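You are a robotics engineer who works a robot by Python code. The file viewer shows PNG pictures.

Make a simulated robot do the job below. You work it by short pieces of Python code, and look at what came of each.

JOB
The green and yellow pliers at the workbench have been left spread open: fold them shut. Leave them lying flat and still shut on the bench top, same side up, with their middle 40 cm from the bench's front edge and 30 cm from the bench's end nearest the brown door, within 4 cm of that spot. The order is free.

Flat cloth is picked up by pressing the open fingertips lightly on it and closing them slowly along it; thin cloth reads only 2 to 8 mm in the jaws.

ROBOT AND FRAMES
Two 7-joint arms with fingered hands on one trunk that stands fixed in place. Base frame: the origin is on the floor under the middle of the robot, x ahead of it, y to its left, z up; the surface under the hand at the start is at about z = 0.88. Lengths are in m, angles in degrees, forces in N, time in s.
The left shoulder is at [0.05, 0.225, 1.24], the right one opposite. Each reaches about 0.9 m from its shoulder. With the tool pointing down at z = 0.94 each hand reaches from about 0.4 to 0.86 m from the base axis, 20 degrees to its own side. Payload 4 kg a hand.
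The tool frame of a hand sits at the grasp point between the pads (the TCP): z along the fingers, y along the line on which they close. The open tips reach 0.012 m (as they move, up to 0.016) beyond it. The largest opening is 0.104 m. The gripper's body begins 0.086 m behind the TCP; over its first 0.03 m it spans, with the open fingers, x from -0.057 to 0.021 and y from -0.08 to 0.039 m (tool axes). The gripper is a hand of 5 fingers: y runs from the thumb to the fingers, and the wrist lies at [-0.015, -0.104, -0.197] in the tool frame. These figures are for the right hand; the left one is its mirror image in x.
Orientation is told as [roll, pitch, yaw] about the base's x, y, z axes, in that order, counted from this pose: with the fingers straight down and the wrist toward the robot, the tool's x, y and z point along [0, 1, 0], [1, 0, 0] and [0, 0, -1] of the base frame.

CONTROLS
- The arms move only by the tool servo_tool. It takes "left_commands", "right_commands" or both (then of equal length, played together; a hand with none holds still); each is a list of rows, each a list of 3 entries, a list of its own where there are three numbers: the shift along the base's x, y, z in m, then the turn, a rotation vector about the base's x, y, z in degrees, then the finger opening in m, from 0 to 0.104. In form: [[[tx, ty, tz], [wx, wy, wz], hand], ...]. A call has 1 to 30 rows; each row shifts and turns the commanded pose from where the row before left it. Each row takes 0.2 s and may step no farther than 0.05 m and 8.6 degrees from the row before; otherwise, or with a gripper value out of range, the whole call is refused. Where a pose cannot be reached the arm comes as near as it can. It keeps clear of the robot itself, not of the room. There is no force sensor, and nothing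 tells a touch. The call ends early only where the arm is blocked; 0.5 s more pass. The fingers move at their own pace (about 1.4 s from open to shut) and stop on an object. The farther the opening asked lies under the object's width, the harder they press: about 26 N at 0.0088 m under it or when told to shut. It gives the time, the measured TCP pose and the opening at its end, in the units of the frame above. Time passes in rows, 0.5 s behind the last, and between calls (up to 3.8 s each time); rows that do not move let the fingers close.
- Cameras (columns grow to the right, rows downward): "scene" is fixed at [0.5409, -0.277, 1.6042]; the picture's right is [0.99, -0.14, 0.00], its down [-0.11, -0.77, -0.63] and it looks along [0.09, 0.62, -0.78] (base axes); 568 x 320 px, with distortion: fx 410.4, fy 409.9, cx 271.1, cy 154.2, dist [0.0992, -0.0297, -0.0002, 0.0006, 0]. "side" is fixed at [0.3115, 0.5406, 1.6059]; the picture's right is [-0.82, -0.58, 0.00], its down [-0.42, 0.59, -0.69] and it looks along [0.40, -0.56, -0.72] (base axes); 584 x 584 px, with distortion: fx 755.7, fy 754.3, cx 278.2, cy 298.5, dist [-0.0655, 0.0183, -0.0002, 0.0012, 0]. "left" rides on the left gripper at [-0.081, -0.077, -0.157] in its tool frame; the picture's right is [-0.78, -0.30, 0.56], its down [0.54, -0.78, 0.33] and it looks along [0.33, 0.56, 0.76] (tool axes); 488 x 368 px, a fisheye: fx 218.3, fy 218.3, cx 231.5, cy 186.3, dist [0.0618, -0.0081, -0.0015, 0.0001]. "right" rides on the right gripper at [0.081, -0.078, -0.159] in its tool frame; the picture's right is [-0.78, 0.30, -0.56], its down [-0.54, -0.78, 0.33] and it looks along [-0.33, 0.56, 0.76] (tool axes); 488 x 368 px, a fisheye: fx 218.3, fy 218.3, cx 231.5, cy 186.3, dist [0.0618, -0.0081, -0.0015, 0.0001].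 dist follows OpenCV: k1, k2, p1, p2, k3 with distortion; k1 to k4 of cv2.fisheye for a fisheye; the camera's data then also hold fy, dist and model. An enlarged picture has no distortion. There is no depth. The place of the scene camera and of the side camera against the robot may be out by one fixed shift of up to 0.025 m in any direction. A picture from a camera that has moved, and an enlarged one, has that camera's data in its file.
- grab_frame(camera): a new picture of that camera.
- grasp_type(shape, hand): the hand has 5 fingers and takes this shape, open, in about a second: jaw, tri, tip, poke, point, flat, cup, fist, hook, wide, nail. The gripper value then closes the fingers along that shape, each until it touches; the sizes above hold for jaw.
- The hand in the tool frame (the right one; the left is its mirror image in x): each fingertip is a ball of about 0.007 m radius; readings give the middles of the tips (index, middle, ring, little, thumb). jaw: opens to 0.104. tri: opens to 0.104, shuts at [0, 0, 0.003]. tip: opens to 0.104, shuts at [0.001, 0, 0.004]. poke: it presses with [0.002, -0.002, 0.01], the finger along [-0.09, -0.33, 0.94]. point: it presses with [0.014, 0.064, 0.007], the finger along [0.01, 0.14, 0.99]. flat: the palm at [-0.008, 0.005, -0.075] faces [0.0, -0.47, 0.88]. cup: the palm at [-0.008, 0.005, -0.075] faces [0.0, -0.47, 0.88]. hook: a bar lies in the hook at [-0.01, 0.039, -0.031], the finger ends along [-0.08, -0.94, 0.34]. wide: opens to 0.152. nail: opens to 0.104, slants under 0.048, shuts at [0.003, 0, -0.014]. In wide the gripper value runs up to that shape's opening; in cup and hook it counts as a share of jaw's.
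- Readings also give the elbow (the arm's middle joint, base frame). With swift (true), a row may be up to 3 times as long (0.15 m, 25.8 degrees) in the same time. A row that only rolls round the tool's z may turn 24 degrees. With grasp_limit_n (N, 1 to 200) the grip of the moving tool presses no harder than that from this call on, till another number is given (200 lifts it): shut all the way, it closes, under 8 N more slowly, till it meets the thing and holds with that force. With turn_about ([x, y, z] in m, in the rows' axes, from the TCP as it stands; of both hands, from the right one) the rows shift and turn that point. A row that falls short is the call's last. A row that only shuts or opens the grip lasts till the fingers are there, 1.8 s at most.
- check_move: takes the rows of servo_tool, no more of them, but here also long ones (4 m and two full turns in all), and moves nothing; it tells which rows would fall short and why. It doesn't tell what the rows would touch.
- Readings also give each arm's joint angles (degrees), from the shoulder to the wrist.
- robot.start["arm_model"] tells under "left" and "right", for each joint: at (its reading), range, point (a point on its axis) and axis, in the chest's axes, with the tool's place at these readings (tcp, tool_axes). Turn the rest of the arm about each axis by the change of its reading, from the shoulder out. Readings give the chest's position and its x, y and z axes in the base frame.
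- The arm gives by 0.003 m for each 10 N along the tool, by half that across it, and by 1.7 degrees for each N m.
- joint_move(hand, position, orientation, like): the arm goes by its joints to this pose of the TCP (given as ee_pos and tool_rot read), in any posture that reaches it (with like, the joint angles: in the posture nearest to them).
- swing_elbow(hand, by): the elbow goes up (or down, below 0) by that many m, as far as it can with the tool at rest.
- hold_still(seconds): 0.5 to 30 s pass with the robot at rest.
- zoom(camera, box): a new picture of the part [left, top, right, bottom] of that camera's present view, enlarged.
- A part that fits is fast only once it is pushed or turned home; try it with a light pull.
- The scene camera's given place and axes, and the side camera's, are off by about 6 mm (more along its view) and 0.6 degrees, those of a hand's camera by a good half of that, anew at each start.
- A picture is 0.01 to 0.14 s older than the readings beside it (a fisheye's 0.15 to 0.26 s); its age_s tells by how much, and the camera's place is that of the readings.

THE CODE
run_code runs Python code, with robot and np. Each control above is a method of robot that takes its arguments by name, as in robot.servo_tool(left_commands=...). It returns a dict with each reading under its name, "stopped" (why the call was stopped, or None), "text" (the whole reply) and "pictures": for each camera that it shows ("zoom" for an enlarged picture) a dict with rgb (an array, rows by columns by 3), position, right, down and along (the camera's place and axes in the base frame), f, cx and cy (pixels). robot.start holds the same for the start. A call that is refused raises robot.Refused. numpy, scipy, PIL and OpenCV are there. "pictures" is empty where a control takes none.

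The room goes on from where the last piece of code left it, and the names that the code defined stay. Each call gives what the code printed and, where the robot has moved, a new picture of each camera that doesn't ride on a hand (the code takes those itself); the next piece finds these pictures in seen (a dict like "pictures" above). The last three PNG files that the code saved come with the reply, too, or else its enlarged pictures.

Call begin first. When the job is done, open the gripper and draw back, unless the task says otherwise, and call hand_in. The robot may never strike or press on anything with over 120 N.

Request:
begin()

```text
The code runs in /workdir/runs/start0.
t: 0.0
left_ee_pos: [0.4912, 0.4315, 1.1294]
left_tool_rot: [0.0, 0.0, 18.8]
left_finger_gap: 0.1035
left_shape: jaw
left_fingertips: [[-0.0053, 0.058, 0.0026], [0.0115, 0.0592, 0.0043], [0.0282, 0.0603, -0.0002], [0.043, 0.0568, -0.0187], [0.0006, -0.059, 0.002]]
left_joint angles: [44.1, 74.9, -21.2, 115.7, 61.5, -91.5, 45.8]
left_elbow: [0.1318, 0.5624, 1.1825]
right_ee_pos: [0.5478, -0.0009, 1.0482]
right_tool_rot: [0.0, 0.0, 18.9]
right_finger_gap: 0.1034
right_shape: jaw
right_fingertips: [[0.0057, 0.0579, 0.0025], [-0.011, 0.0584, 0.0041], [-0.029, 0.0595, 0.0001], [-0.0434, 0.0569, -0.0191], [0.0002, -0.0589, 0.0018]]
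right_joint angles: [60.8, 18.1, -53.9, 106.3, 37.9, -95.7, 44.6]
right_elbow: [0.3512, -0.3218, 1.085]
chest position: [0.0004, -0.0002, 1.2401]
chest axes: [[1.0, 0.0, 0.0], [0.0, 1.0, 0.0], [0.0, 0.0, 1.0]]
at 0 s; pictures: scene, side
```

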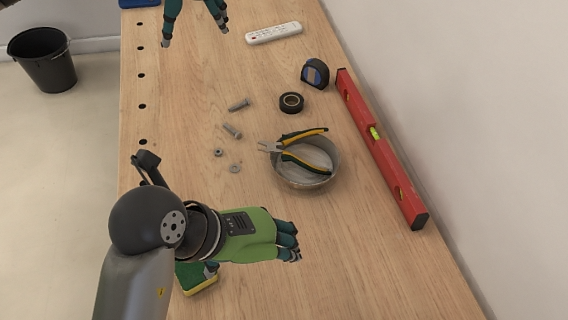

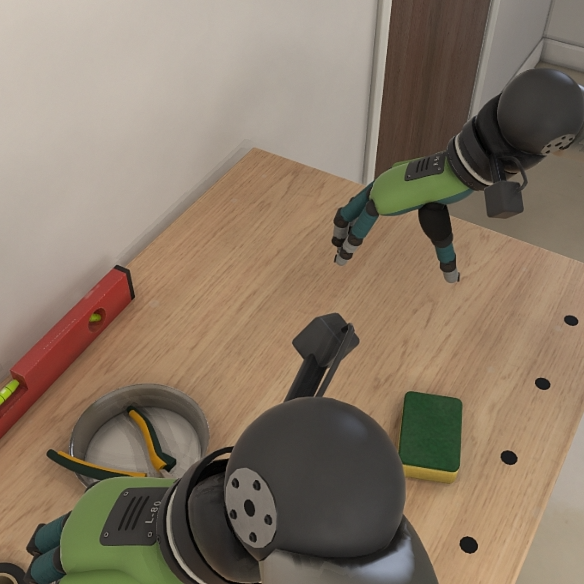

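```python
from PIL import Image
import cv2
print(robot.start.keys())
def save(p,name):
    Image.fromarray(np.asarray(p['rgb']).astype(np.uint8)).save(name)
def info(p):
    return {k:(np.round(v,4).tolist() if k!='rgb' and not isinstance(v,str) else (v.shape if k=='rgb' else v)) for k,v in p.items()}
z=robot.zoom(camera='scene',box=[240,110,360,200]); print(z['text']); print(info(z['pictures']['zoom'])); save(z['pictures']['zoom'],'a.png')
l=robot.grab_frame(camera='left'); print(info(l['pictures']['left'])); save(l['pictures']['left'],'b.png')
r=robot.grab_frame(camera='right'); print(info(r['pictures']['right'])); save(r['pictures']['right'],'c.png')
for k,p in robot.start['pictures'].items(): print(k,info(p))
print(robot.start['arm_model'])
```

```text
dict_keys(['stopped', 'text', 't', 'left_ee_pos', 'left_tool_rot', 'left_finger_gap', 'left_shape', 'left_fingertips', 'left_joint angles', 'left_elbow', 'right_ee_pos', 'right_tool_rot', 'right_finger_gap', 'right_shape', 'right_fingertips', 'right_joint angles', 'right_elbow', 'chest position', 'chest axes', 'pictures', 'arm_model'])
3.55 times; it has an f, cx and cy of its own
{'position': [0.5409, -0.277, 1.6042], 'right': [0.9908, -0.1357, 0.0], 'down': [-0.1054, -0.7698, -0.6296], 'along': [0.0854, 0.6237, -0.777], 'f': 1455.3, 'cx': 182.2, 'cy': 156.7, 'age_s': 0.029, 'rgb': (319, 568, 3)}
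{'position': [0.4436, 0.3293, 1.2886], 'right': [-0.0285, -0.8296, -0.5577], 'down': [-0.9084, 0.2544, -0.332], 'along': [0.4172, 0.4971, -0.7607], 'f': 218.3, 'cx': 231.5, 'cy': 186.3, 'fy': 218.3, 'dist': [0.0618, -0.0081, -0.0015, 0.0001], 'model': 'fisheye', 'age_s': 0.174, 'rgb': (368, 488, 3)}
{'position': [0.4463, 0.053, 1.208], 'right': [0.5316, -0.6377, 0.5574], 'down': [-0.5608, -0.7582, -0.3326], 'along': [0.6348, -0.1357, -0.7607], 'f': 218.3, 'cx': 231.5, 'cy': 186.3, 'fy': 218.3, 'dist': [0.0618, -0.0081, -0.0015, 0.0001], 'model': 'fisheye', 'age_s': 0.256, 'rgb': (368, 488, 3)}
scene {'position': [0.5409, -0.277, 1.6042], 'right': [0.9908, -0.1357, 0.0], 'down': [-0.1054, -0.7698, -0.6296], 'along': [0.0854, 0.6237, -0.777], 'f': 410.4, 'cx': 271.1, 'cy': 154.2, 'fy': 409.9, 'dist': [0.0992, -0.0297, -0.0002, 0.0006, 0.0], 'model': 'radial', 'age_s': 0.029, 'rgb': (320, 568, 3)}
right {'position': [0.4463, 0.053, 1.208], 'right': [0.5316, -0.6377, 0.5574], 'down': [-0.5608, -0.7582, -0.3326], 'along': [0.6348, -0.1357, -0.7607], 'f': 218.3, 'cx': 231.5, 'cy': 186.3, 'fy': 218.3, 'dist': [0.0618, -0.0081, -0.0015, 0.0001], 'model': 'fisheye', 'age_s': 0.256, 'rgb': (368, 488, 3)}
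left {'position': [0.4436, 0.3293, 1.2886], 'right': [-0.0285, -0.8296, -0.5577], 'down': [-0.9084, 0.2544, -0.332], 'along': [0.4172, 0.4971, -0.7607], 'f': 218.3, 'cx': 231.5, 'cy': 186.3, 'fy': 218.3, 'dist': [0.0618, -0.0081, -0.0015, 0.0001], 'model': 'fisheye', 'age_s': 0.174, 'rgb': (368, 488, 3)}
side {'position': [0.3115, 0.5406, 1.6059], 'right': [-0.8152, -0.5792, 0.0], 'down': [-0.4177, 0.5878, -0.6929], 'along': [0.4013, -0.5648, -0.721], 'f': 755.7, 'cx': 278.2, 'cy': 298.5, 'fy': 754.3, 'dist': [-0.0655, 0.0183, -0.0002, 0.0012, 0.0], 'model': 'radial', 'age_s': 0.045, 'rgb': (584, 584, 3)}
{'left': {'at': [44.06, 74.92, -21.19, 115.69, 61.54, -91.45, 45.83], 'range': [[-66.0, 170.0], [-23.0, 147.0], [-147.0, 147.0], [2.0, 144.0], [-164.0, 164.0], [-115.0, 115.0], [-172.0, 172.0]], 'point': [[0.05, 0.155, 0.0], [0.05, 0.225, 0.0], [0.069, 0.3264, -0.0196], [0.1316, 0.5611, -0.0575], [0.2213, 0.5245, -0.011], [0.3883, 0.4116, 0.0876], [0.4196, 0.4223, 0.0437]], 'axis': [[0.0, -1.0, 0.0], [0.7186, 0.0, 0.6954], [-0.1809, -0.9656, 0.1869], [0.3663, -0.2425, -0.8983], [-0.7441, 0.5034, -0.4393], [-0.3166, -0.8447, -0.4315], [-0.5692, -0.1947, 0.7988]], 'slides': [False, False, False, False, False, False, False], 'tcp': [0.4919, 0.4312, -0.1097], 'tool_axes': [[-0.3236, 0.9462, 0.0], [0.9462, 0.3236, -0.0002], [-0.0002, 0.0, -1.0]]}, 'right': {'at': [60.8, 18.12, -53.94, 106.33, 37.86, -95.68, 44.55], 'range': [[-66.0, 170.0], [-23.0, 147.0], [-147.0, 147.0], [2.0, 144.0], [-164.0, 164.0], [-115.0, 115.0], [-172.0, 172.0]], 'point': [[0.05, -0.155, 0.0], [0.05, -0.225, 0.0], [0.1371, -0.2576, -0.0487], [0.3505, -0.3185, -0.1545], [0.396, -0.233, -0.1078], [0.4528, -0.0479, 0.0057], [0.4841, -0.0372, -0.0382]], 'axis': [[0.0, -1.0, 0.0], [-0.4879, 0.0, -0.8729],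 [0.8296, -0.3109, -0.4637], [0.2347, -0.5594, 0.795], [0.2529, 0.8248, 0.5057], [0.7613, -0.4922, 0.4221], [0.5691, 0.1952, -0.7988]], 'slides': [False, False, False, False, False, False, False], 'tcp': [0.5466, 0.0001, -0.1916], 'tool_axes': [[-0.3244, 0.9459, 0.0], [0.9459, 0.3244, -0.0002], [-0.0002, -0.0001, -1.0]]}}
at 0 s; pictures: a.png, b.png, c.png
```

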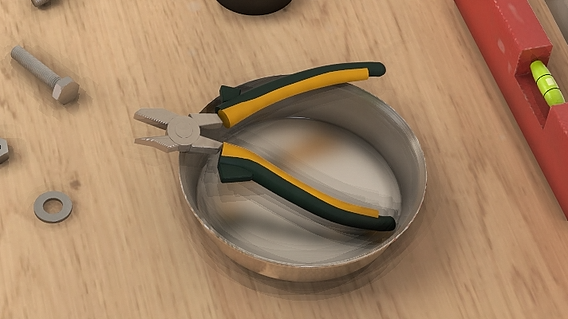

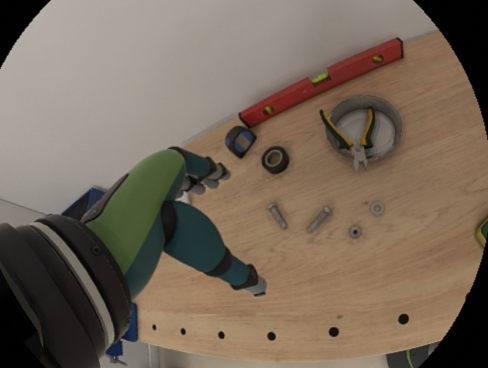

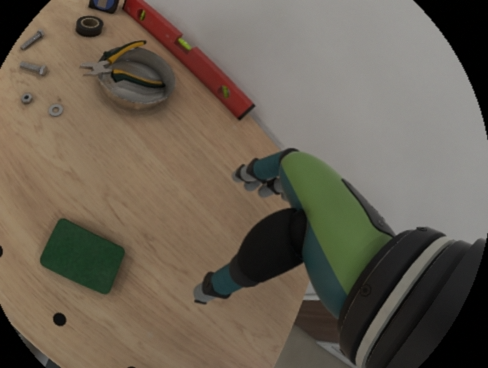

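```python
from scipy.spatial.transform import Rotation as Rot
def cam_R(p): 
    return np.array([p['right'],p['down'],p['along']],float)
def ray(p,u,v):
    K=np.array([[p['f'],0,p['cx']],[0,p.get('fy',p['f']),p['cy']],[0,0,1.]])
    pt=np.array([[[u,v]]],float)
    m=p.get('model')
    if m=='fisheye': n=cv2.fisheye.undistortPoints(pt,K,np.array(p['dist'],float))[0,0]
    elif m=='radial': n=cv2.undistortPoints(pt,K,np.array(p['dist'],float))[0,0]
    else: n=np.array([(u-p['cx'])/p['f'],(v-p['cy'])/p['f']])
    d=cam_R(p).T@np.array([n[0],n[1],1.])
    return np.array(p['position'],float),d/np.linalg.norm(d)
def onz(p,u,v,z=0.88):
    o,d=ray(p,u,v); return o+d*(z-o[2])/d[2]
def proj(p,X):
    X=np.atleast_2d(np.array(X,float)); c=(X-np.array(p['position']))@cam_R(p).T
    K=np.array([[p['f'],0,p['cx']],[0,p.get('fy',p['f']),p['cy']],[0,0,1.]])
    m=p.get('model')
    if m=='fisheye': return cv2.fisheye.projectPoints(c[None],np.zeros(3),np.zeros(3),K,np.array(p['dist'],float))[0][0]
    if m=='radial': return cv2.projectPoints(c,np.zeros(3),np.zeros(3),K,np.array(p['dist'],float))[0][:,0]
    return c[:,:2]/c[:,2:]*p['f']+np.array([p['cx'],p['cy']])
def tri(*obs):
    A=np.zeros((3,3));b=np.zeros(3);rs=[]
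    for p,u,v in obs:
        o,d=ray(p,u,v);M=np.eye(3)-np.outer(d,d);A+=M;b+=M@o;rs.append((o,M))
    X=np.linalg.solve(A,b)
    return X,[round(float(np.linalg.norm(M@(X-o))),4) for o,M in rs]
np.set_printoptions(precision=4,suppress=True)
S0=robot.start['pictures']
zs0=z['pictures']['zoom']
zd0=robot.zoom(camera='side',box=[30,360,230,520])['pictures']['zoom']; save(zd0,'a.png')
zl0=robot.zoom(camera='left',box=[310,85,420,180])['pictures']['zoom']; save(zl0,'b.png')
zr0=robot.zoom(camera='right',box=[70,30,190,120])['pictures']['zoom']; save(zr0,'c.png')
for q in (zd0,zl0,zr0): print(info(q))
```

```text
{'position': [0.3115, 0.5406, 1.6059], 'right': [-0.8152, -0.5792, 0.0], 'down': [-0.4177, 0.5878, -0.6929], 'along': [0.4013, -0.5648, -0.721], 'f': 2169.0, 'cx': 722.4, 'cy': -119.4, 'age_s': 0.045, 'rgb': (584, 584, 3)}
{'position': [0.4436, 0.3293, 1.2886], 'right': [-0.0285, -0.8296, -0.5577], 'down': [-0.9084, 0.2544, -0.332], 'along': [0.4172, 0.4971, -0.7607], 'f': 592.3, 'cx': -221.1, 'cy': 443.2, 'age_s': 0.174, 'rgb': (488, 488, 3)}
{'position': [0.4463, 0.053, 1.208], 'right': [0.5316, -0.6377, 0.5574], 'down': [-0.5608, -0.7582, -0.3326], 'along': [0.6348, -0.1357, -0.7607], 'f': 558.2, 'cx': 597.7, 'cy': 621.1, 'age_s': 0.256, 'rgb': (488, 488, 3)}
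at 0 s; pictures: a.png, b.png, c.png
```

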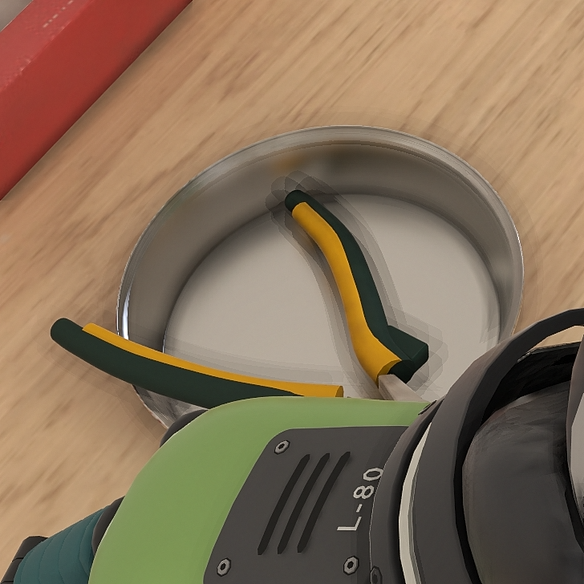

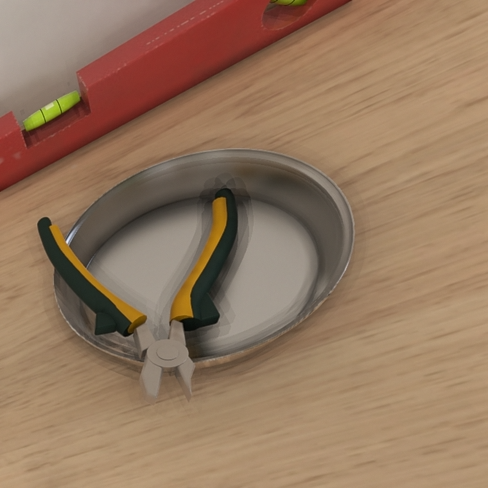

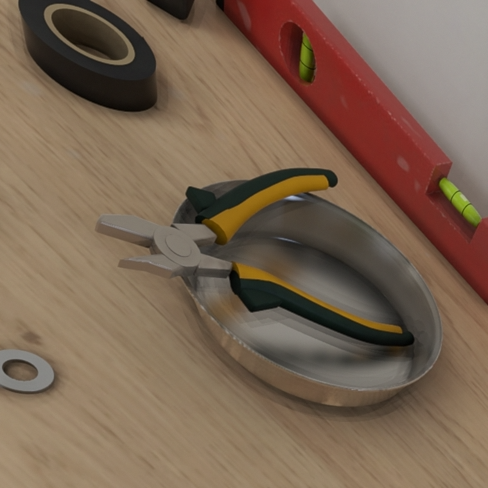

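```python
P={'A':[(zs0,381,69),(zd0,58,329),(zl0,44,223),(zr0,333,178)],
'B':[(zs0,391,224),(zd0,293,199),(zl0,226,192),(zr0,409,339)],
'piv':[(zs0,183,130),(zl0,167,352),(zr0,177,243)],
'jA':[(zs0,136,114),(zl0,152,399),(zr0,98,226)],
'jB':[(zs0,136,141),(zl0,190,398),(zr0,120,264)],
'washer':[(zs0,53,207),(S0['left'],377,208),(zr0,20,370)],
'yA':[(zs0,226,118),(zl0,138,323),(zr0,217,232)],
'yB':[(zs0,222,152),(zd0,388,372),(zl0,178,320),(zr0,234,272)],
}
for k,o in P.items():
    print(k,tri(*o), 'hands',tri(*[x for x in o if x[0] is not zs0 and x[0] is not zd0]))
sd=S0['side'];sc=S0['scene']
for u,v in [(253,148),(365,184),(470,221),(583,262),(571,320),(542,384),(509,457),(469,545),(583,455),(540,570)]:
    print('side',u,v,onz(sd,u,v))
for u,v in [(143,141),(142,106),(141,75),(140,48),(139,24),(118,190),(120,20),(320,5),(487,319)]:
    print('scene',u,v,onz(sc,u,v))
for u,v in [(403,319),(334,331),(271,336),(221,335),(183,331)]: print('left',onz(S0['left'],u,v))
print('right',onz(S0['right'],59,319))
a=robot.zoom(camera='side',box=[230,100,584,330])['pictures']['zoom']; save(a,'a.png'); zd1=a
a=robot.zoom(camera='side',box=[384,250,584,584])['pictures']['zoom']; save(a,'b.png'); zd2=a
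```

```text
A (array([0.7537, 0.3354, 0.9216]), [0.0081, 0.0061, 0.0072, 0.0048]) hands (array([0.7548, 0.3418, 0.9209]), [0.0027, 0.0027])
B (array([0.7404, 0.2328, 0.8946]), [0.0078, 0.0067, 0.0066, 0.0052]) hands (array([0.7414, 0.239 , 0.8939]), [0.0014, 0.0014])
piv (array([0.6229, 0.2984, 0.926 ]), [0.0087, 0.0029, 0.0062]) hands (array([0.6229, 0.3008, 0.932 ]), [0.0006, 0.0006])
jA (array([0.5957, 0.3127, 0.9273]), [0.0078, 0.0034, 0.0049]) hands (array([0.5963, 0.3148, 0.9322]), [0.0003, 0.0003])
jB (array([0.5934, 0.2957, 0.922 ]), [0.0078, 0.0029, 0.0054]) hands (array([0.5936, 0.2978, 0.9277]), [0.0, 0.0])
washer (array([0.5397, 0.2915, 0.8706]), [0.0086, 0.0037, 0.006]) hands (array([0.5407, 0.2934, 0.8781]), [0.0008, 0.0008])
yA (array([0.6505, 0.307 , 0.9213]), [0.0075, 0.0021, 0.0057]) hands (array([0.6501, 0.3089, 0.9266]), [0.0012, 0.0012])
yB (array([0.6437, 0.2814, 0.9231]), [0.0093, 0.007, 0.0086, 0.0048]) hands (array([0.6465, 0.2896, 0.9204]), [0.0004, 0.0004])
side 253 148 [ 0.9499 -0.2858  0.88  ]
side 365 184 [ 0.749  -0.3094  0.88  ]
side 470 221 [ 0.576  -0.3233  0.88  ]
side 583 262 [ 0.4065 -0.3354  0.88  ]
side 571 320 [ 0.3809 -0.2178  0.88  ]
side 542 384 [ 0.3722 -0.0956  0.88  ]
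side 509 457 [0.3633 0.0232 0.88  ]
side 469 545 [0.354  0.1445 0.88  ]
side 583 455 [ 0.2955 -0.0271  0.88  ]
side 540 570 [0.2833 0.1282 0.88  ]
scene 143 141 [0.3325 0.3834 0.88  ]
scene 142 106 [0.3239 0.5005 0.88  ]
scene 141 75 [0.3151 0.6194 0.88  ]
scene 140 48 [0.3064 0.7368 0.88  ]
scene 139 24 [0.2976 0.854  0.88  ]
scene 118 190 [0.2895 0.2521 0.88  ]
scene 120 20 [0.241  0.8806 0.88  ]
scene 320 5 [0.8558 0.8851 0.88  ]
scene 487 319 [ 0.929  -0.0955  0.88  ]
left [0.3479 0.2801 0.88  ]
left [0.341  0.3973 0.88  ]
left [0.3313 0.5171 0.88  ]
left [0.3227 0.6357 0.88  ]
left [0.3156 0.7538 0.88  ]
right [0.3606 0.0382 0.88  ]
at 0 s; pictures: a.png, b.png
```

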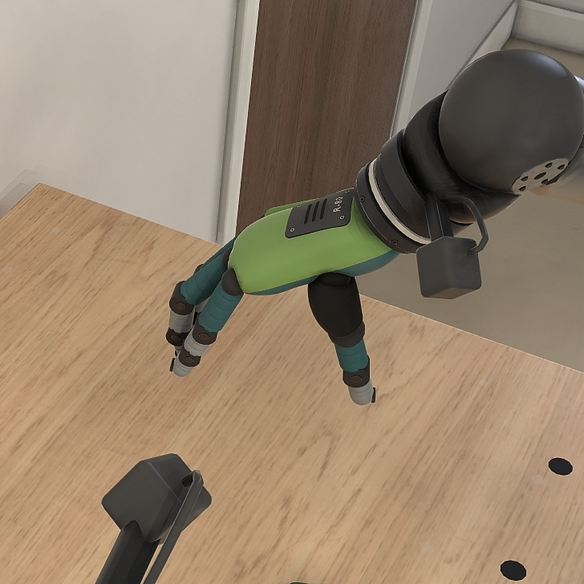

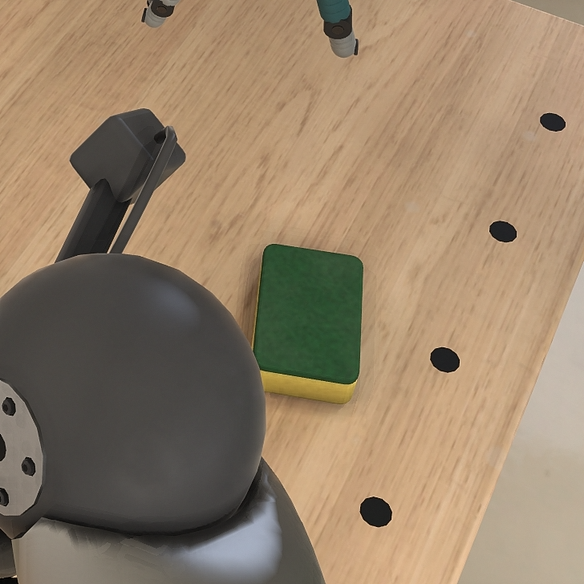

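```python
from scipy.optimize import least_squares
rimL=[(54,285),(70,232),(130,178),(190,154),(240,149),(300,162),(340,192),(355,232),(345,270),(310,311),(250,346),(200,361),(100,350),(70,325)]
rimR=[(175,215),(205,186),(240,181),(340,208),(400,255),(435,305),(441,335),(430,368),(390,388),(340,391),(280,370),(230,335),(195,295)]
def res(q):
    r=[]
    for p,pts in ((zl0,rimL),(zr0,rimR)):
        for u,v in pts:
            X=onz(p,u,v,q[2]); r.append(np.hypot(X[0]-q[0],X[1]-q[1])-q[3])
    return r
s=least_squares(res,[0.69,0.27,0.915,0.07]);print(s.x,np.abs(s.fun).max())
print('tape',tri((S0['left'],275,157),(S0['right'],89,22)))
print('measure',onz(S0['left'],240,141,0.91))
print('level ends',onz(S0['left'],244,120,0.90),onz(S0['left'],402,48,0.9),onz(S0['right'],247,112,0.9))
print('bolts',onz(S0['left'],278,215),onz(S0['left'],320,219),onz(S0['left'],355,231))
print('sponge',onz(S0['right'],83,256,0.91))
print(robot.check_move(right_commands=[[[0.13,0.29,0],[0,0,71],0.1],[[0,0,-0.125],[0,0,0],0.1]])['text'])
print(robot.check_move(left_commands=[[[0.19,-0.14,-0.08],[0,0,-109],0.1],[[0,0,-0.125],[0,0,0],0.1],[[0,0,0.1],[0,0,0],0.1],[[0.02,-0.29,0],[0,0,0],0.1],[[0,0,-0.135],[0,0,0],0.1]])['text'])
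```

```text
[0.6919 0.2739 0.9167 0.0743] 0.003154793403072592
tape (array([0.6911, 0.4658, 0.9046]), [0.0006, 0.0006])
measure [0.7659 0.5475 0.91  ]
level ends [0.8372 0.5371 0.9   ] [0.8758 0.0957 0.9   ] [0.8915 0.0961 0.9   ]
bolts [0.5714 0.4843 0.88  ] [0.5453 0.4003 0.88  ] [0.5098 0.3407 0.88  ]
sponge [0.4445 0.0736 0.91  ]
right hand would fall short: row 1, 2 (row 1: joint 2 at its end (1 is at the shoulder); short by 0.073 m and 16.0 degrees; no clear posture reaches the last pose from here)
right fingertips at the last pose, as now bent (base frame): [[0.671, 0.348, 0.92], [0.688, 0.349, 0.919], [0.705, 0.349, 0.923], [0.72, 0.347, 0.942], [0.677, 0.231, 0.921]]
left hand would fall short: row 5 (row 5: the arm is stretched; short by 0.067 m and 0.0 degrees; no clear posture reaches the last pose from here; it does with the tool turned by [0.0, -30.0, 0.0] degrees about the base axes)
left fingertips at the last pose, as now bent (base frame): [[0.696, -0.057, 0.887], [0.713, -0.058, 0.886], [0.73, -0.059, 0.89], [0.745, -0.056, 0.909], [0.702, 0.06, 0.888]]
at 0 s; pictures: scene, side
```

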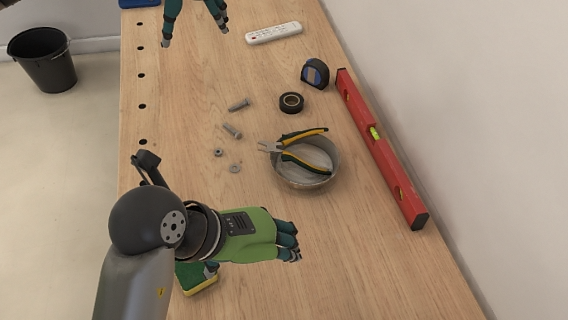

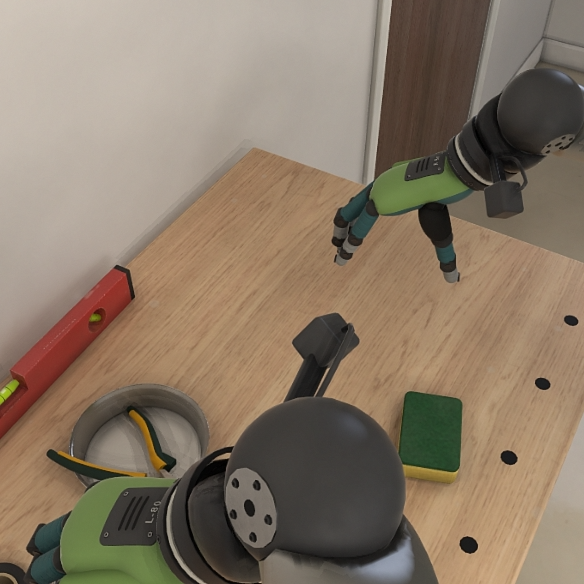

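```python
R0=np.array([[0,1,0],[1,0,0],[0,0,-1.]]).T
def Rof(rpy): return Rot.from_euler('xyz',rpy,degrees=True).as_matrix()@R0
def rpyof(R): return Rot.from_matrix(R@R0.T).as_euler('xyz',degrees=True)
last=dict(robot.start)
cmd={h:dict(p=np.array(last[h+'_ee_pos']),R=Rof(last[h+'_tool_rot']),g=0.104) for h in ('left','right')}
def rows_to(h,p=None,rpy=None,g=None,step=0.03,ang=6,R=None,n=None):
    c=cmd[h]; p=c['p'] if p is None else np.array(p,float)
    R=(c['R'] if rpy is None else Rof(rpy)) if R is None else R
    g=c['g'] if g is None else g
    d=p-c['p']; w=Rot.from_matrix(R@c['R'].T).as_rotvec(degrees=True)
    n=n or max(1,int(np.ceil(max(np.linalg.norm(d)/step,np.linalg.norm(w)/ang))))
    return [[(d/n).tolist(),(w/n).tolist(),float(g)] for i in range(n)],dict(p=p,R=R,g=g)
def show(r,h):
    print(h,'t',r['t'],'pos',r[h+'_ee_pos'],'rot',r[h+'_tool_rot'],'gap',r[h+'_finger_gap'],'stopped',r['stopped'])
def go(h,p=None,rpy=None,g=None,step=0.03,ang=6,R=None,n=None,**kw):
    global last
    rows,new=rows_to(h,p,rpy,g,step,ang,R,n)
    for i in range(0,len(rows),30):
        last=robot.servo_tool(**{h+'_commands':rows[i:i+30]},**kw)
        if last['stopped']: break
    show(last,h)
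    if last['stopped'] or np.linalg.norm(np.array(last[h+'_ee_pos'])-new['p'])>0.006:
        print('!!',last['text']); new['p']=np.array(last[h+'_ee_pos']); new['R']=Rof(last[h+'_tool_rot'])
    cmd[h]=new
    return last
def chk(h,*poses):
    old=cmd[h]; rows=[]
    for p,rpy in poses:
        r,new=rows_to(h,p,rpy,n=1); rows+=r; cmd[h]=new
    cmd[h]=old
    print(robot.check_move(**{h+'_commands':rows})['text'])
def tips(h,r=None):
    r=r or last
    return np.array(r[h+'_ee_pos'])+np.array(r[h+'_fingertips'])@Rof(r[h+'_tool_rot']).T
def grab(c,name=None):
    p=robot.grab_frame(camera=c)['pictures'][c]
    if name: save(p,name)
    return p
def zoom(c,box,name=None):
    p=robot.zoom(camera=c,box=[int(x) for x in box])['pictures']['zoom']
    if name: save(p,name)
    return p
chk('right',([0.50,-0.36,1.12],[0,0,10]))
chk('left',([0.66,0.33,1.08],[0,0,-90]),([0.68,0.29,0.925],[0,0,-90]),([0.68,0.29,1.0],[0,0,-90]),([0.70,0.0,1.0],[0,0,-45]),([0.70,0.0,0.89],[0,0,-45]))
go('right',[0.50,-0.36,1.12],[0,0,10])
r1=grab('right','a.png')
go('left',[0.66,0.33,1.08],[0,0,-90])
l1=grab('left','b.png')
print(last['text'])
```

```text
every row is in reach
right fingertips at the last pose, as now bent (base frame): [[0.555, -0.343, 1.117], [0.559, -0.36, 1.116], [0.562, -0.376, 1.12], [0.562, -0.391, 1.139], [0.441, -0.369, 1.118]]
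every row is in reach
left fingertips at the last pose, as now bent (base frame): [[0.738, -0.046, 0.888], [0.75, -0.034, 0.887], [0.763, -0.023, 0.891], [0.771, -0.01, 0.91], [0.659, 0.041, 0.889]]
right t 3.1 pos [0.4988, -0.3601, 1.1231] rot [0.1, -0.1, 10.1] gap 0.1034 stopped None
left t 7.4 pos [0.6598, 0.3293, 1.0807] rot [-0.3, -0.2, -90.2] gap 0.1035 stopped None
t: 7.4
left_ee_pos: [0.6598, 0.3293, 1.0807]
left_tool_rot: [-0.3, -0.2, -90.2]
left_finger_gap: 0.1035
left_shape: jaw
left_fingertips: [[-0.0053, 0.058, 0.0026], [0.0115, 0.0592, 0.0043], [0.0282, 0.0603, -0.0002], [0.043, 0.0568, -0.0187], [0.0006, -0.059, 0.002]]
left_joint angles: [79.9, 29.3, -38.5, 34.0, 83.8, -106.6, -84.9]
left_elbow: [0.3595, 0.3848, 1.1993]
right_ee_pos: [0.4986, -0.3597, 1.1231]
right_tool_rot: [0.0, 0.0, 10.0]
right_finger_gap: 0.1034
right_shape: jaw
right_fingertips: [[0.0057, 0.0579, 0.0025], [-0.011, 0.0584, 0.0041], [-0.029, 0.0595, 0.0001], [-0.0434, 0.0569, -0.0191], [0.0002, -0.0589, 0.0018]]
right_joint angles: [43.5, 68.8, -19.5, 116.1, 71.1, -85.9, 22.9]
right_elbow: [0.1529, -0.5481, 1.1573]
left joints allow a turn about the tool's z of: [10.0, -220.0]
chest position: [0.0003, 0.0, 1.2401]
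chest axes: [[1.0, 0.0001, 0.0001], [-0.0001, 1.0, -0.0002], [-0.0001, 0.0002, 1.0]]
at 7 s; pictures: scene, side, a.png, b.png
```

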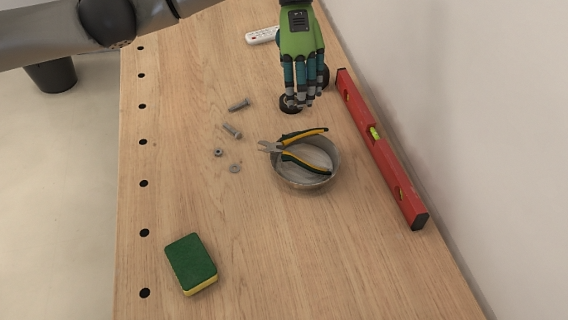

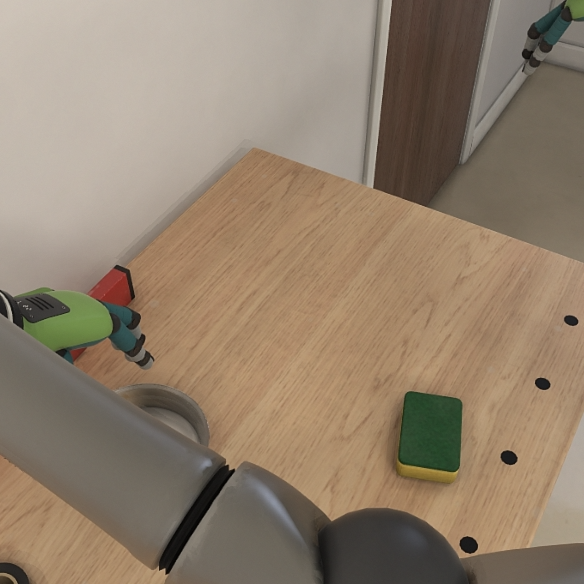

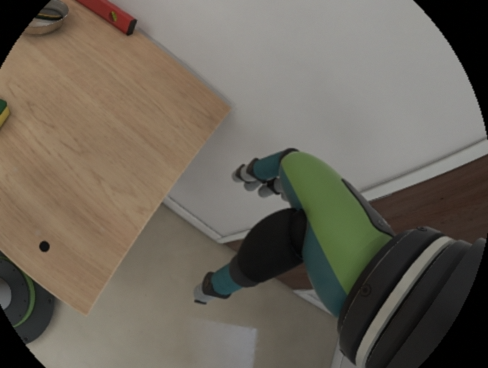

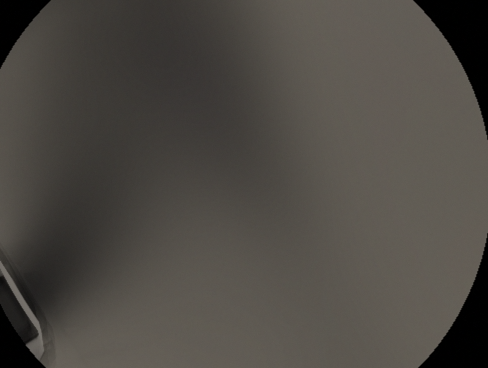

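```python
def camclear(h,r=None):
    r=r or last; s=1 if h=='right' else -1
    R=Rof(r[h+'_tool_rot']);p=np.array(r[h+'_ee_pos'])
    c=p+R@np.array([s*0.081,-0.077,-0.157]); w=p+R@np.array([-s*0.015,-0.104,-0.197]); e=np.array(r[h+'_elbow'])
    t=np.clip((c-e)@(w-e)/((w-e)@(w-e)),0,1); return np.linalg.norm(c-e-t*(w-e))
print(camclear('left'))
go('left',[0.66,0.30,1.04],[0,0,-45])
print(camclear('left'),last['left_joint angles'],last['left_elbow'])
l1=grab('left','a.png')
c=proj(l1,[0.68,0.29,0.92])[0];print(c)
zl1=zoom('left',[c[0]-70,c[1]-70,c[0]+70,c[1]+70],'b.png')
print('corners',onz(r1,87,314),onz(r1,231,108),onz(r1,0,250),onz(r1,160,205),onz(r1,44,246))
print(tri((r1,231,108),(sd,253,148)))
zr1=zoom('right',[0,200,160,340],'c.png')
```

```text
0.018897754030975194
left t 9.3 pos [0.6615, 0.3009, 1.0402] rot [0.2, -0.4, -44.9] gap 0.1038 stopped None
0.097885517845147 [59.9, 40.6, -34.6, 73.3, 74.0, -80.6, -28.4] [0.2982, 0.4403, 1.1167]
[273.6885 233.0056]
corners [ 0.3359 -0.3256  0.88  ] [ 0.9445 -0.2805  0.88  ] [ 0.3182 -0.1512  0.88  ] [ 0.572  -0.3119  0.88  ] [ 0.377 -0.204  0.88 ]
(array([ 0.9453, -0.2811,  0.882 ]), [0.0022, 0.0022])
at 9 s; pictures: scene, side, a.png, b.png, c.png
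```

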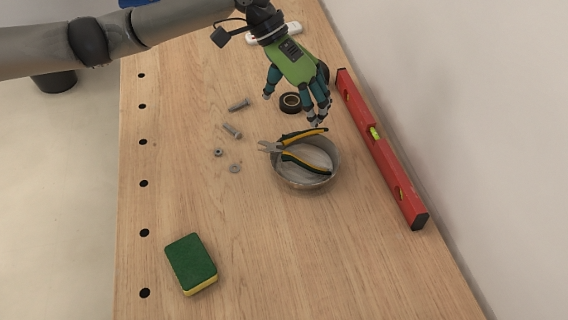

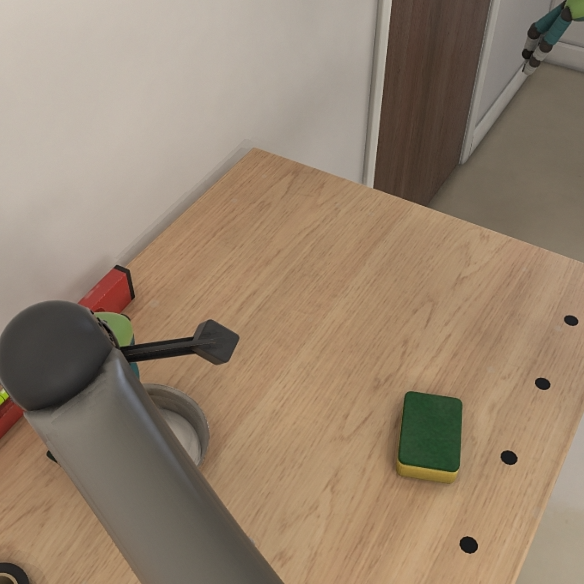

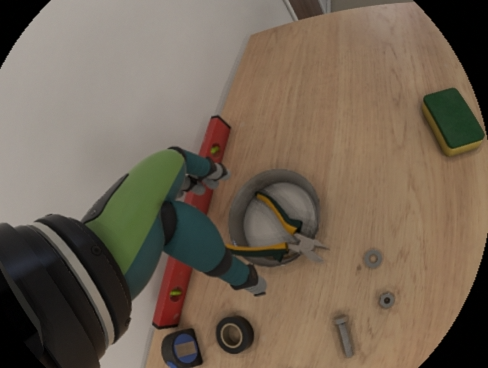

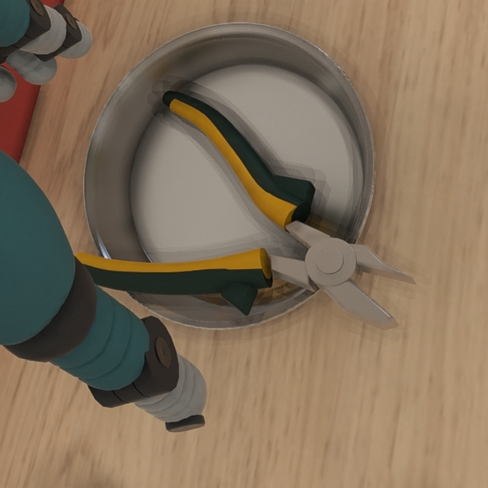

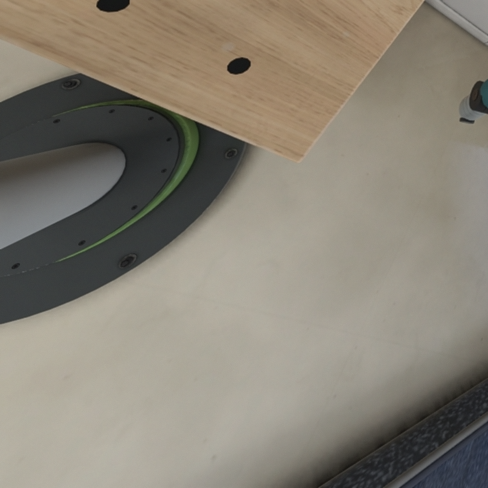

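```python
def zat(c,X,half,name=None):
    p=grab(c); q=proj(p,X)[0]
    H,W=p['rgb'].shape[:2]
    return zoom(c,[max(0,q[0]-half),max(0,q[1]-half),min(W,q[0]+half),min(H,q[1]+half)],name)
go('left',[0.70,0.37,1.01],[0,0,-20])
zl2=zat('left',[0.68,0.29,0.92],75,'a.png')
go('left',[0.64,0.20,1.0],[0,0,-20])
zl3=zat('left',[0.68,0.29,0.92],75,'b.png')
go('left',[0.72,0.28,1.0],[0,0,-20])
zl4=zat('left',[0.68,0.29,0.92],80,'c.png')
```

```text
left t 10.9 pos [0.7024, 0.3696, 1.0087] rot [0.0, 0.0, -20.2] gap 0.1038 stopped None
left t 12.7 pos [0.641, 0.1997, 1.003] rot [0.1, 0.0, -20.2] gap 0.1038 stopped None
left t 14.0 pos [0.7177, 0.2797, 1.0022] rot [-0.1, 0.0, -20.2] gap 0.1038 stopped None
at 14 s; pictures: scene, side, a.png, b.png, c.png
```

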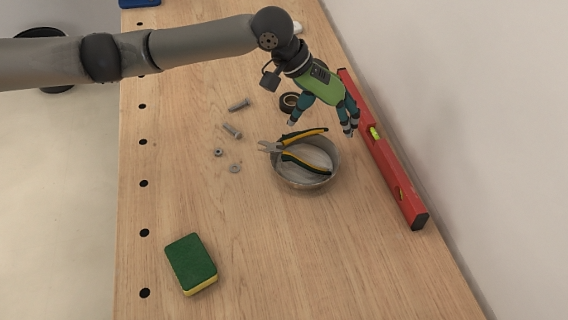

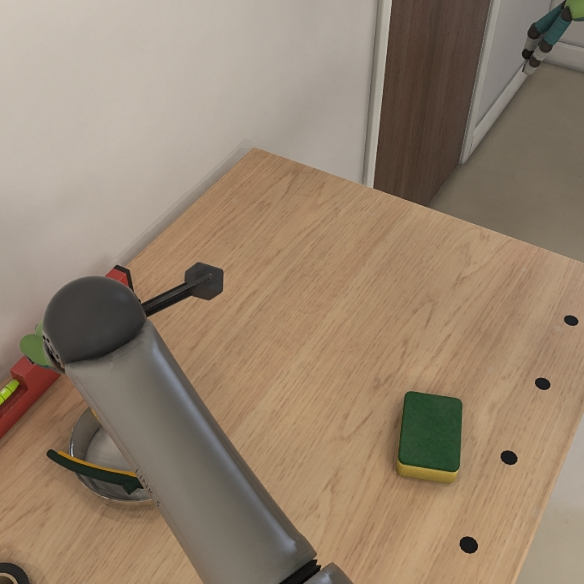

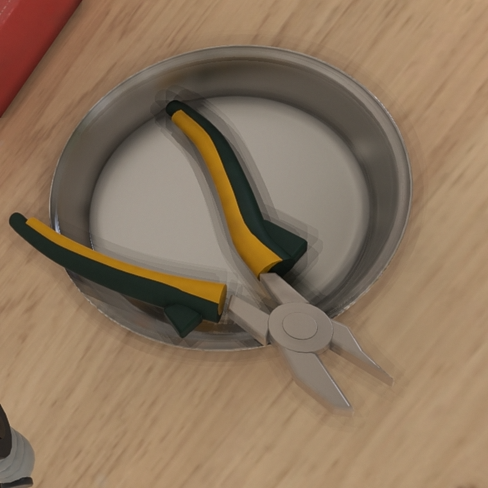

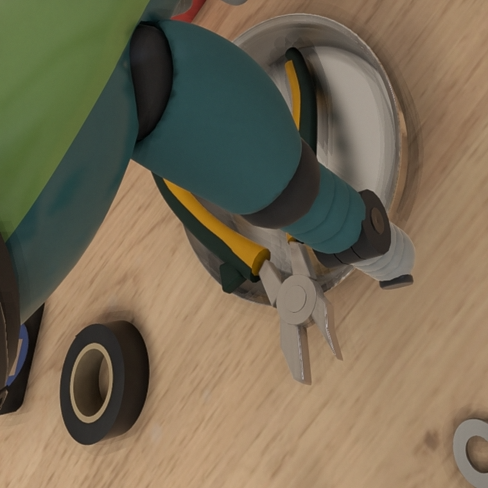

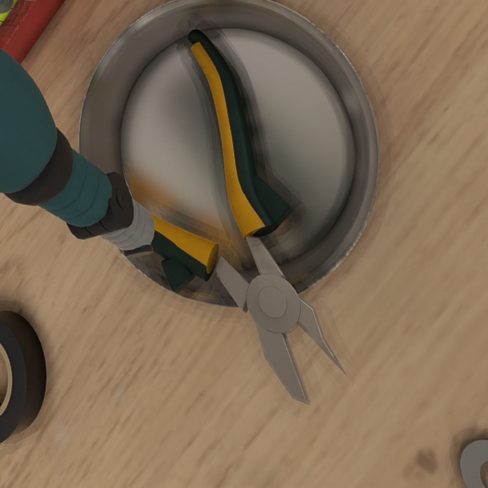

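```python
P={'A':[(zl0,44,223),(zl2,17,220),(zr0,333,178)],
'B':[(zl0,226,192),(zl1,170,98),(zl2,174,107),(zl3,293,54),(zl4,196,37),(zr0,409,339)],
'piv':[(zl0,167,352),(zl1,329,260),(zl2,300,325),(zl3,293,298),(zl4,272,301),(zr0,177,243)],
'jA':[(zl1,397,324),(zl2,351,407),(zl3,305,383),(zl4,307,402)],
'jB':[(zl1,413,280),(zl2,391,381),(zl3,338,359),(zl4,344,371)],
'gA':[(zl1,248,314),(zl2,182,336),(zl3,227,292),(zl4,175,291)],
'gB':[(zl1,313,184),(zl2,305,241),(zl4,289,207)],
'washer':[(l1,373,258),(S0['left'],377,208),(zr0,20,370)],
}
F={}
for k,o in P.items():
    F[k],e=tri(*o);print(k,F[k],e)
rim2=[(50,210),(70,140),(120,85),(180,55),(245,45),(310,57),(370,95),(405,150),(411,200),(395,260),(350,310),(240,350),(170,346),(110,318)]
rim1=[(84,190),(100,115),(150,52),(235,22),(310,42),(360,100),(376,170),(362,230),(280,315),(215,329),(160,317)]
def res(q):
    r=[]
    for p,pts in ((zl0,rimL),(zr0,rimR),(zl2,rim2),(zl1,rim1)):
        for u,v in pts:
            X=onz(p,u,v,q[2]); r.append(np.hypot(X[0]-q[0],X[1]-q[1])-q[3])
    return r
s=least_squares(res,[0.69,0.27,0.915,0.07]);print(s.x,np.abs(s.fun).max()); dish=s.x
def ortho(p,O,ex,ey,xr,yr,sc=4000,grid=0.01):
    xs=np.arange(xr[0],xr[1],1/sc); ys=np.arange(yr[1],yr[0],-1/sc)
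    X,Y=np.meshgrid(xs,ys); W=O+X[...,None]*ex+Y[...,None]*ey
    uv=proj(p,W.reshape(-1,3)).reshape(X.shape+(2,)).astype(np.float32)
    im=cv2.remap(np.asarray(p['rgb']).astype(np.uint8),uv[...,0],uv[...,1],cv2.INTER_CUBIC)
    ov=im.copy()
    for g in np.arange(np.ceil(xr[0]/grid),xr[1]/grid):
        u=int((g*grid-xr[0])*sc); cv2.line(ov,(u,0),(u,im.shape[0]),(0,255,255),1)
        if int(g)%2==0: cv2.putText(im,'%d'%round(g*grid*1000),(u+2,12),0,0.4,(0,0,255),1);cv2.putText(ov,'%d'%round(g*grid*1000),(u+2,12),0,0.4,(0,0,255),1)
    for g in np.arange(np.ceil(yr[0]/grid),yr[1]/grid):
        v=int((yr[1]-g*grid)*sc); cv2.line(ov,(0,v),(im.shape[1],v),(0,255,255),1)
        if int(g)%2==0: cv2.putText(im,'%d'%round(g*grid*1000),(2,v-2),0,0.4,(0,0,255),1);cv2.putText(ov,'%d'%round(g*grid*1000),(2,v-2),0,0.4,(0,0,255),1)
    return cv2.addWeighted(im,0.75,ov,0.25,0)
O=F['piv']-np.array([0,0,0.006])
a=F['A']-O;b=F['B']-O
n=np.cross(b,a);n/=np.linalg.norm(n); ex=a/np.linalg.norm(a)+b/np.linalg.norm(b);ex/=np.linalg.norm(ex);ey=np.cross(n,ex)
print('O',O,'ex',ex,'ey',ey,'n',n,np.linalg.norm(a),np.linalg.norm(b),np.degrees(np.arccos(a@b/np.linalg.norm(a)/np.linalg.norm(b))))
Image.fromarray(ortho(zl2,O,ex,ey,(-0.05,0.16),(-0.1,0.08))).save('a.png')
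Image.fromarray(ortho(zl1,O,ex,ey,(-0.05,0.16),(-0.1,0.08))).save('b.png')
```

```text
A [0.7542 0.3402 0.9223] [0.0038, 0.0024, 0.002]
B [0.7443 0.2373 0.8925] [0.0032, 0.0015, 0.0001, 0.0026, 0.0012, 0.0025]
piv [0.6277 0.2971 0.9294] [0.0051, 0.0052, 0.0011, 0.0031, 0.0032, 0.006]
jA [0.6014 0.3082 0.9321] [0.0041, 0.0014, 0.0005, 0.0023]
jB [0.5999 0.2922 0.9272] [0.004, 0.0022, 0.0005, 0.0022]
gA [0.6561 0.3263 0.9272] [0.0039, 0.0017, 0.0013, 0.002]
gB [0.6492 0.2656 0.9133] [0.0029, 0.0012, 0.0018]
washer [0.5421 0.2888 0.8814] [0.008, 0.005, 0.0038]
[0.6933 0.2718 0.9174 0.0736] 0.005026578909322954
O [0.6277 0.2971 0.9234] ex [ 0.9893 -0.0666 -0.1301] ey [0.1006 0.9559 0.2758] n [ 0.106  -0.286   0.9524] 0.13368713921503625 0.13468424577982985 47.24179622488399
at 14 s; pictures: a.png, b.png
```

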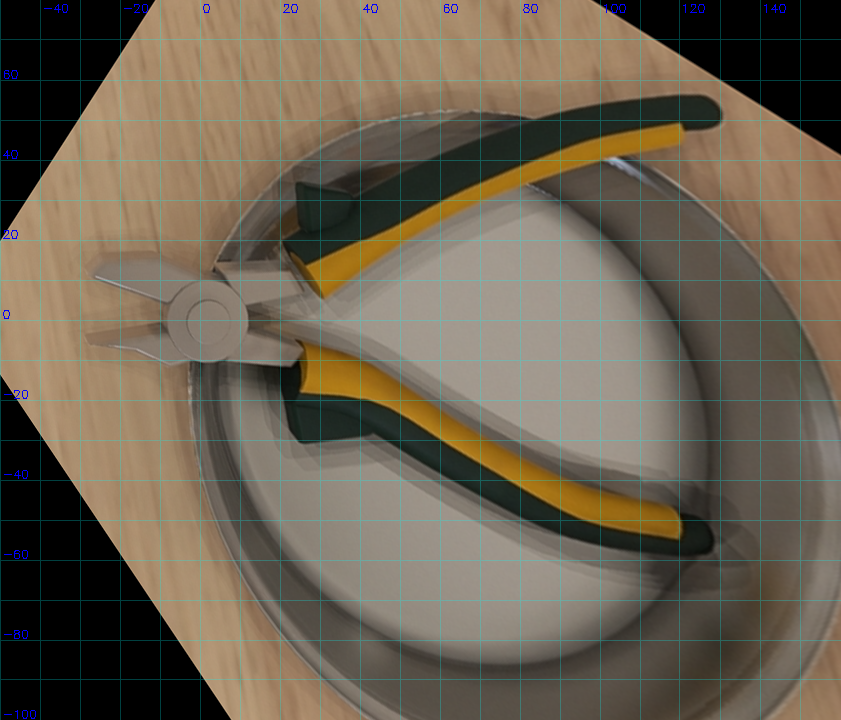

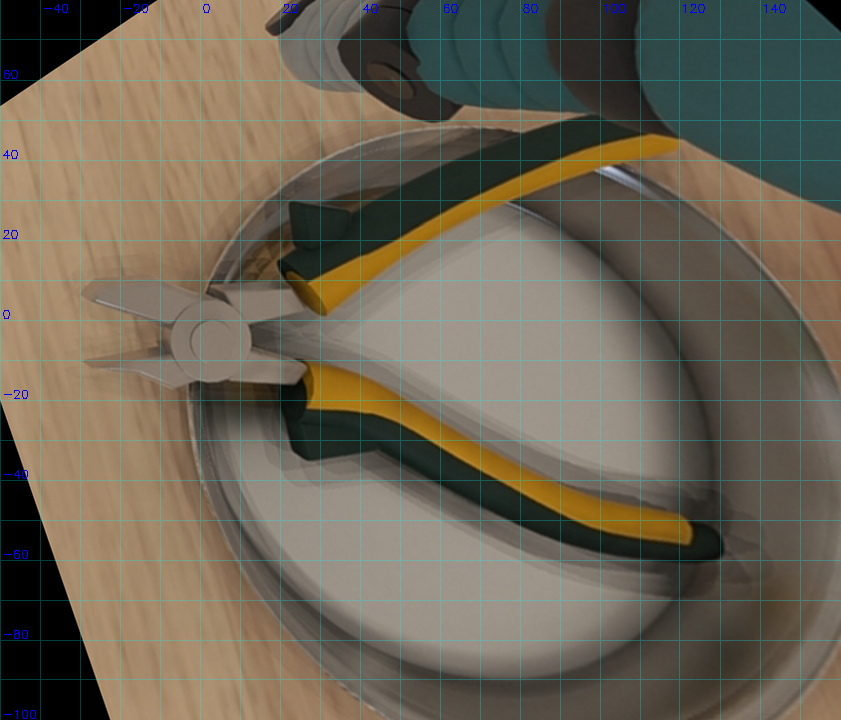

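```python
last=robot.grasp_type(shape='tri',hand='left'); print(last['left_fingertips'],last['left_finger_gap'])
def Rgrasp(pitch):
    # pliers-plane frame, then turned about the closing line; pitch>0 moves the wrist toward the robot
    R=np.array([ex,-ey,-n]).T
    return Rot.from_rotvec(-np.radians(pitch)*ey).as_matrix()@R
G=O+0.054*ex-0.002*ey
print(G)
for pt in (0,5,8,12,16):
    R=Rgrasp(pt); rp=rpyof(R); print('pitch',pt,rp,R[:,2], np.linalg.norm(G+R@np.array([0.015,-0.104,-0.197])-np.array([0.05,0.225,1.24])))
    chk('left',(G-R[:,2]*0.06,rp),(G,rp))
```

```text
[[-0.0075, 0.0577, 0.0026], [0.0089, 0.0592, 0.0043], [0.0254, -0.0068, -0.0504], [0.0362, -0.009, -0.0546], [0.0006, -0.059, 0.002]] 0.102
[0.6809 0.2916 0.9159]
pitch 0 [ -7.7771  16.0127 -96.0079] [-0.106   0.286  -0.9524] 0.6944731294834356
left hand would fall short: row 1, 2 (row 1: the arm is stretched; short by 0.004 m and 9.0 degrees; no clear posture reaches the last pose from here; it does with the tool turned by [19.0, -22.0, -9.0] degrees about the base axes)
left fingertips at the last pose, as now bent (base frame): [[0.668, 0.238, 0.899], [0.684, 0.236, 0.896], [0.713, 0.283, 0.965], [0.724, 0.282, 0.967], [0.687, 0.349, 0.931]]
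pitch 5 [ -2.7771  16.0127 -96.0079] [-0.0193  0.2791 -0.9601] 0.6776420978293388
every row is in reach
left fingertips at the last pose, as now bent (base frame): [[0.668, 0.238, 0.898], [0.685, 0.235, 0.896], [0.708, 0.283, 0.967], [0.719, 0.281, 0.971], [0.688, 0.348, 0.931]]
pitch 8 [  0.2229  16.0127 -96.0079] [ 0.0327  0.2739 -0.9612] 0.6676216408462194
every row is in reach
left fingertips at the last pose, as now bent (base frame): [[0.668, 0.238, 0.898], [0.685, 0.235, 0.897], [0.706, 0.283, 0.968], [0.717, 0.281, 0.972], [0.688, 0.348, 0.931]]
pitch 12 [  4.2229  16.0127 -96.0079] [ 0.102   0.2659 -0.9586] 0.6544164595783527
every row is in reach
left fingertips at the last pose, as now bent (base frame): [[0.668, 0.238, 0.898], [0.685, 0.235, 0.898], [0.702, 0.282, 0.97], [0.713, 0.281, 0.975], [0.688, 0.348, 0.931]]
pitch 16 [  8.2229  16.0127 -96.0079] [ 0.1708  0.2565 -0.9513] 0.6414596018276069
every row is in reach
left fingertips at the last pose, as now bent (base frame): [[0.668, 0.238, 0.897], [0.685, 0.235, 0.898], [0.698, 0.283, 0.971], [0.708, 0.281, 0.977], [0.688, 0.348, 0.931]]
at 15 s; pictures: scene, side
```

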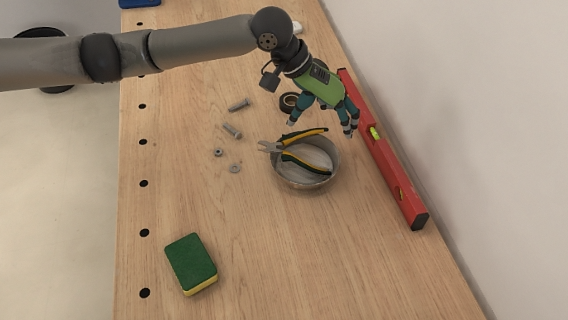

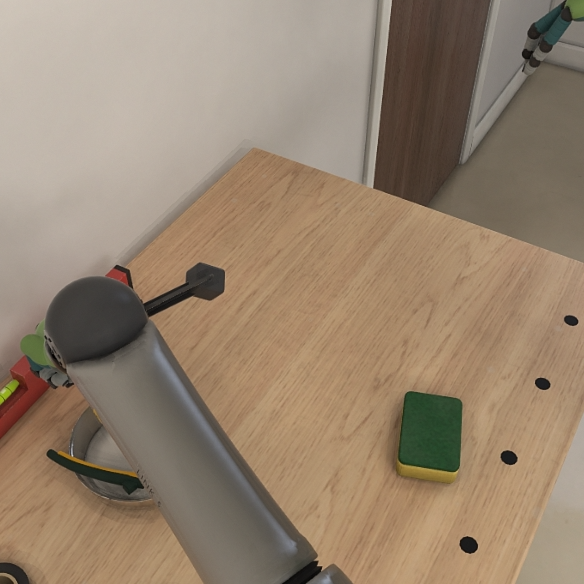

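```python
Rg=Rgrasp(10); print(rpyof(Rg))
go('left',[0.675,0.285,0.985],[2,10,-55])
print(camclear('left'),last['left_joint angles'],last['left_elbow'])
last=robot.swing_elbow(hand='left',by=0.12); show(last,'left')
print(camclear('left'),last['left_joint angles'],last['left_elbow'])
go('left',G-Rg[:,2]*0.05,[2,14,-80])
print(camclear('left'),last['left_joint angles'],last['left_elbow'])
l5=grab('left','a.png')
```

```text
[  2.2229  16.0127 -96.0079]
left t 16.7 pos [0.6765, 0.2846, 0.9855] rot [2.0, 9.9, -54.8] gap 0.102 stopped None
0.08763675195377318 [64.0, 32.7, -41.5, 60.8, 69.8, -83.9, -41.0] [0.3271, 0.4043, 1.1172]
left t 18.7 pos [0.6764, 0.2816, 0.9867] rot [2.0, 9.9, -54.8] gap 0.102 stopped None
0.10091673785647919 [92.1, 40.3, -102.2, 60.8, 112.9, -58.8, -41.5] [0.3306, 0.4344, 1.2437]
left t 20.1 pos [0.6769, 0.2775, 0.966] rot [1.6, 13.8, -80.3] gap 0.102 stopped None
0.075870454923679 [87.5, 32.6, -97.1, 47.5, 115.6, -72.2, -71.1] [0.3563, 0.3948, 1.2254]
at 20 s; pictures: scene, side, a.png
```

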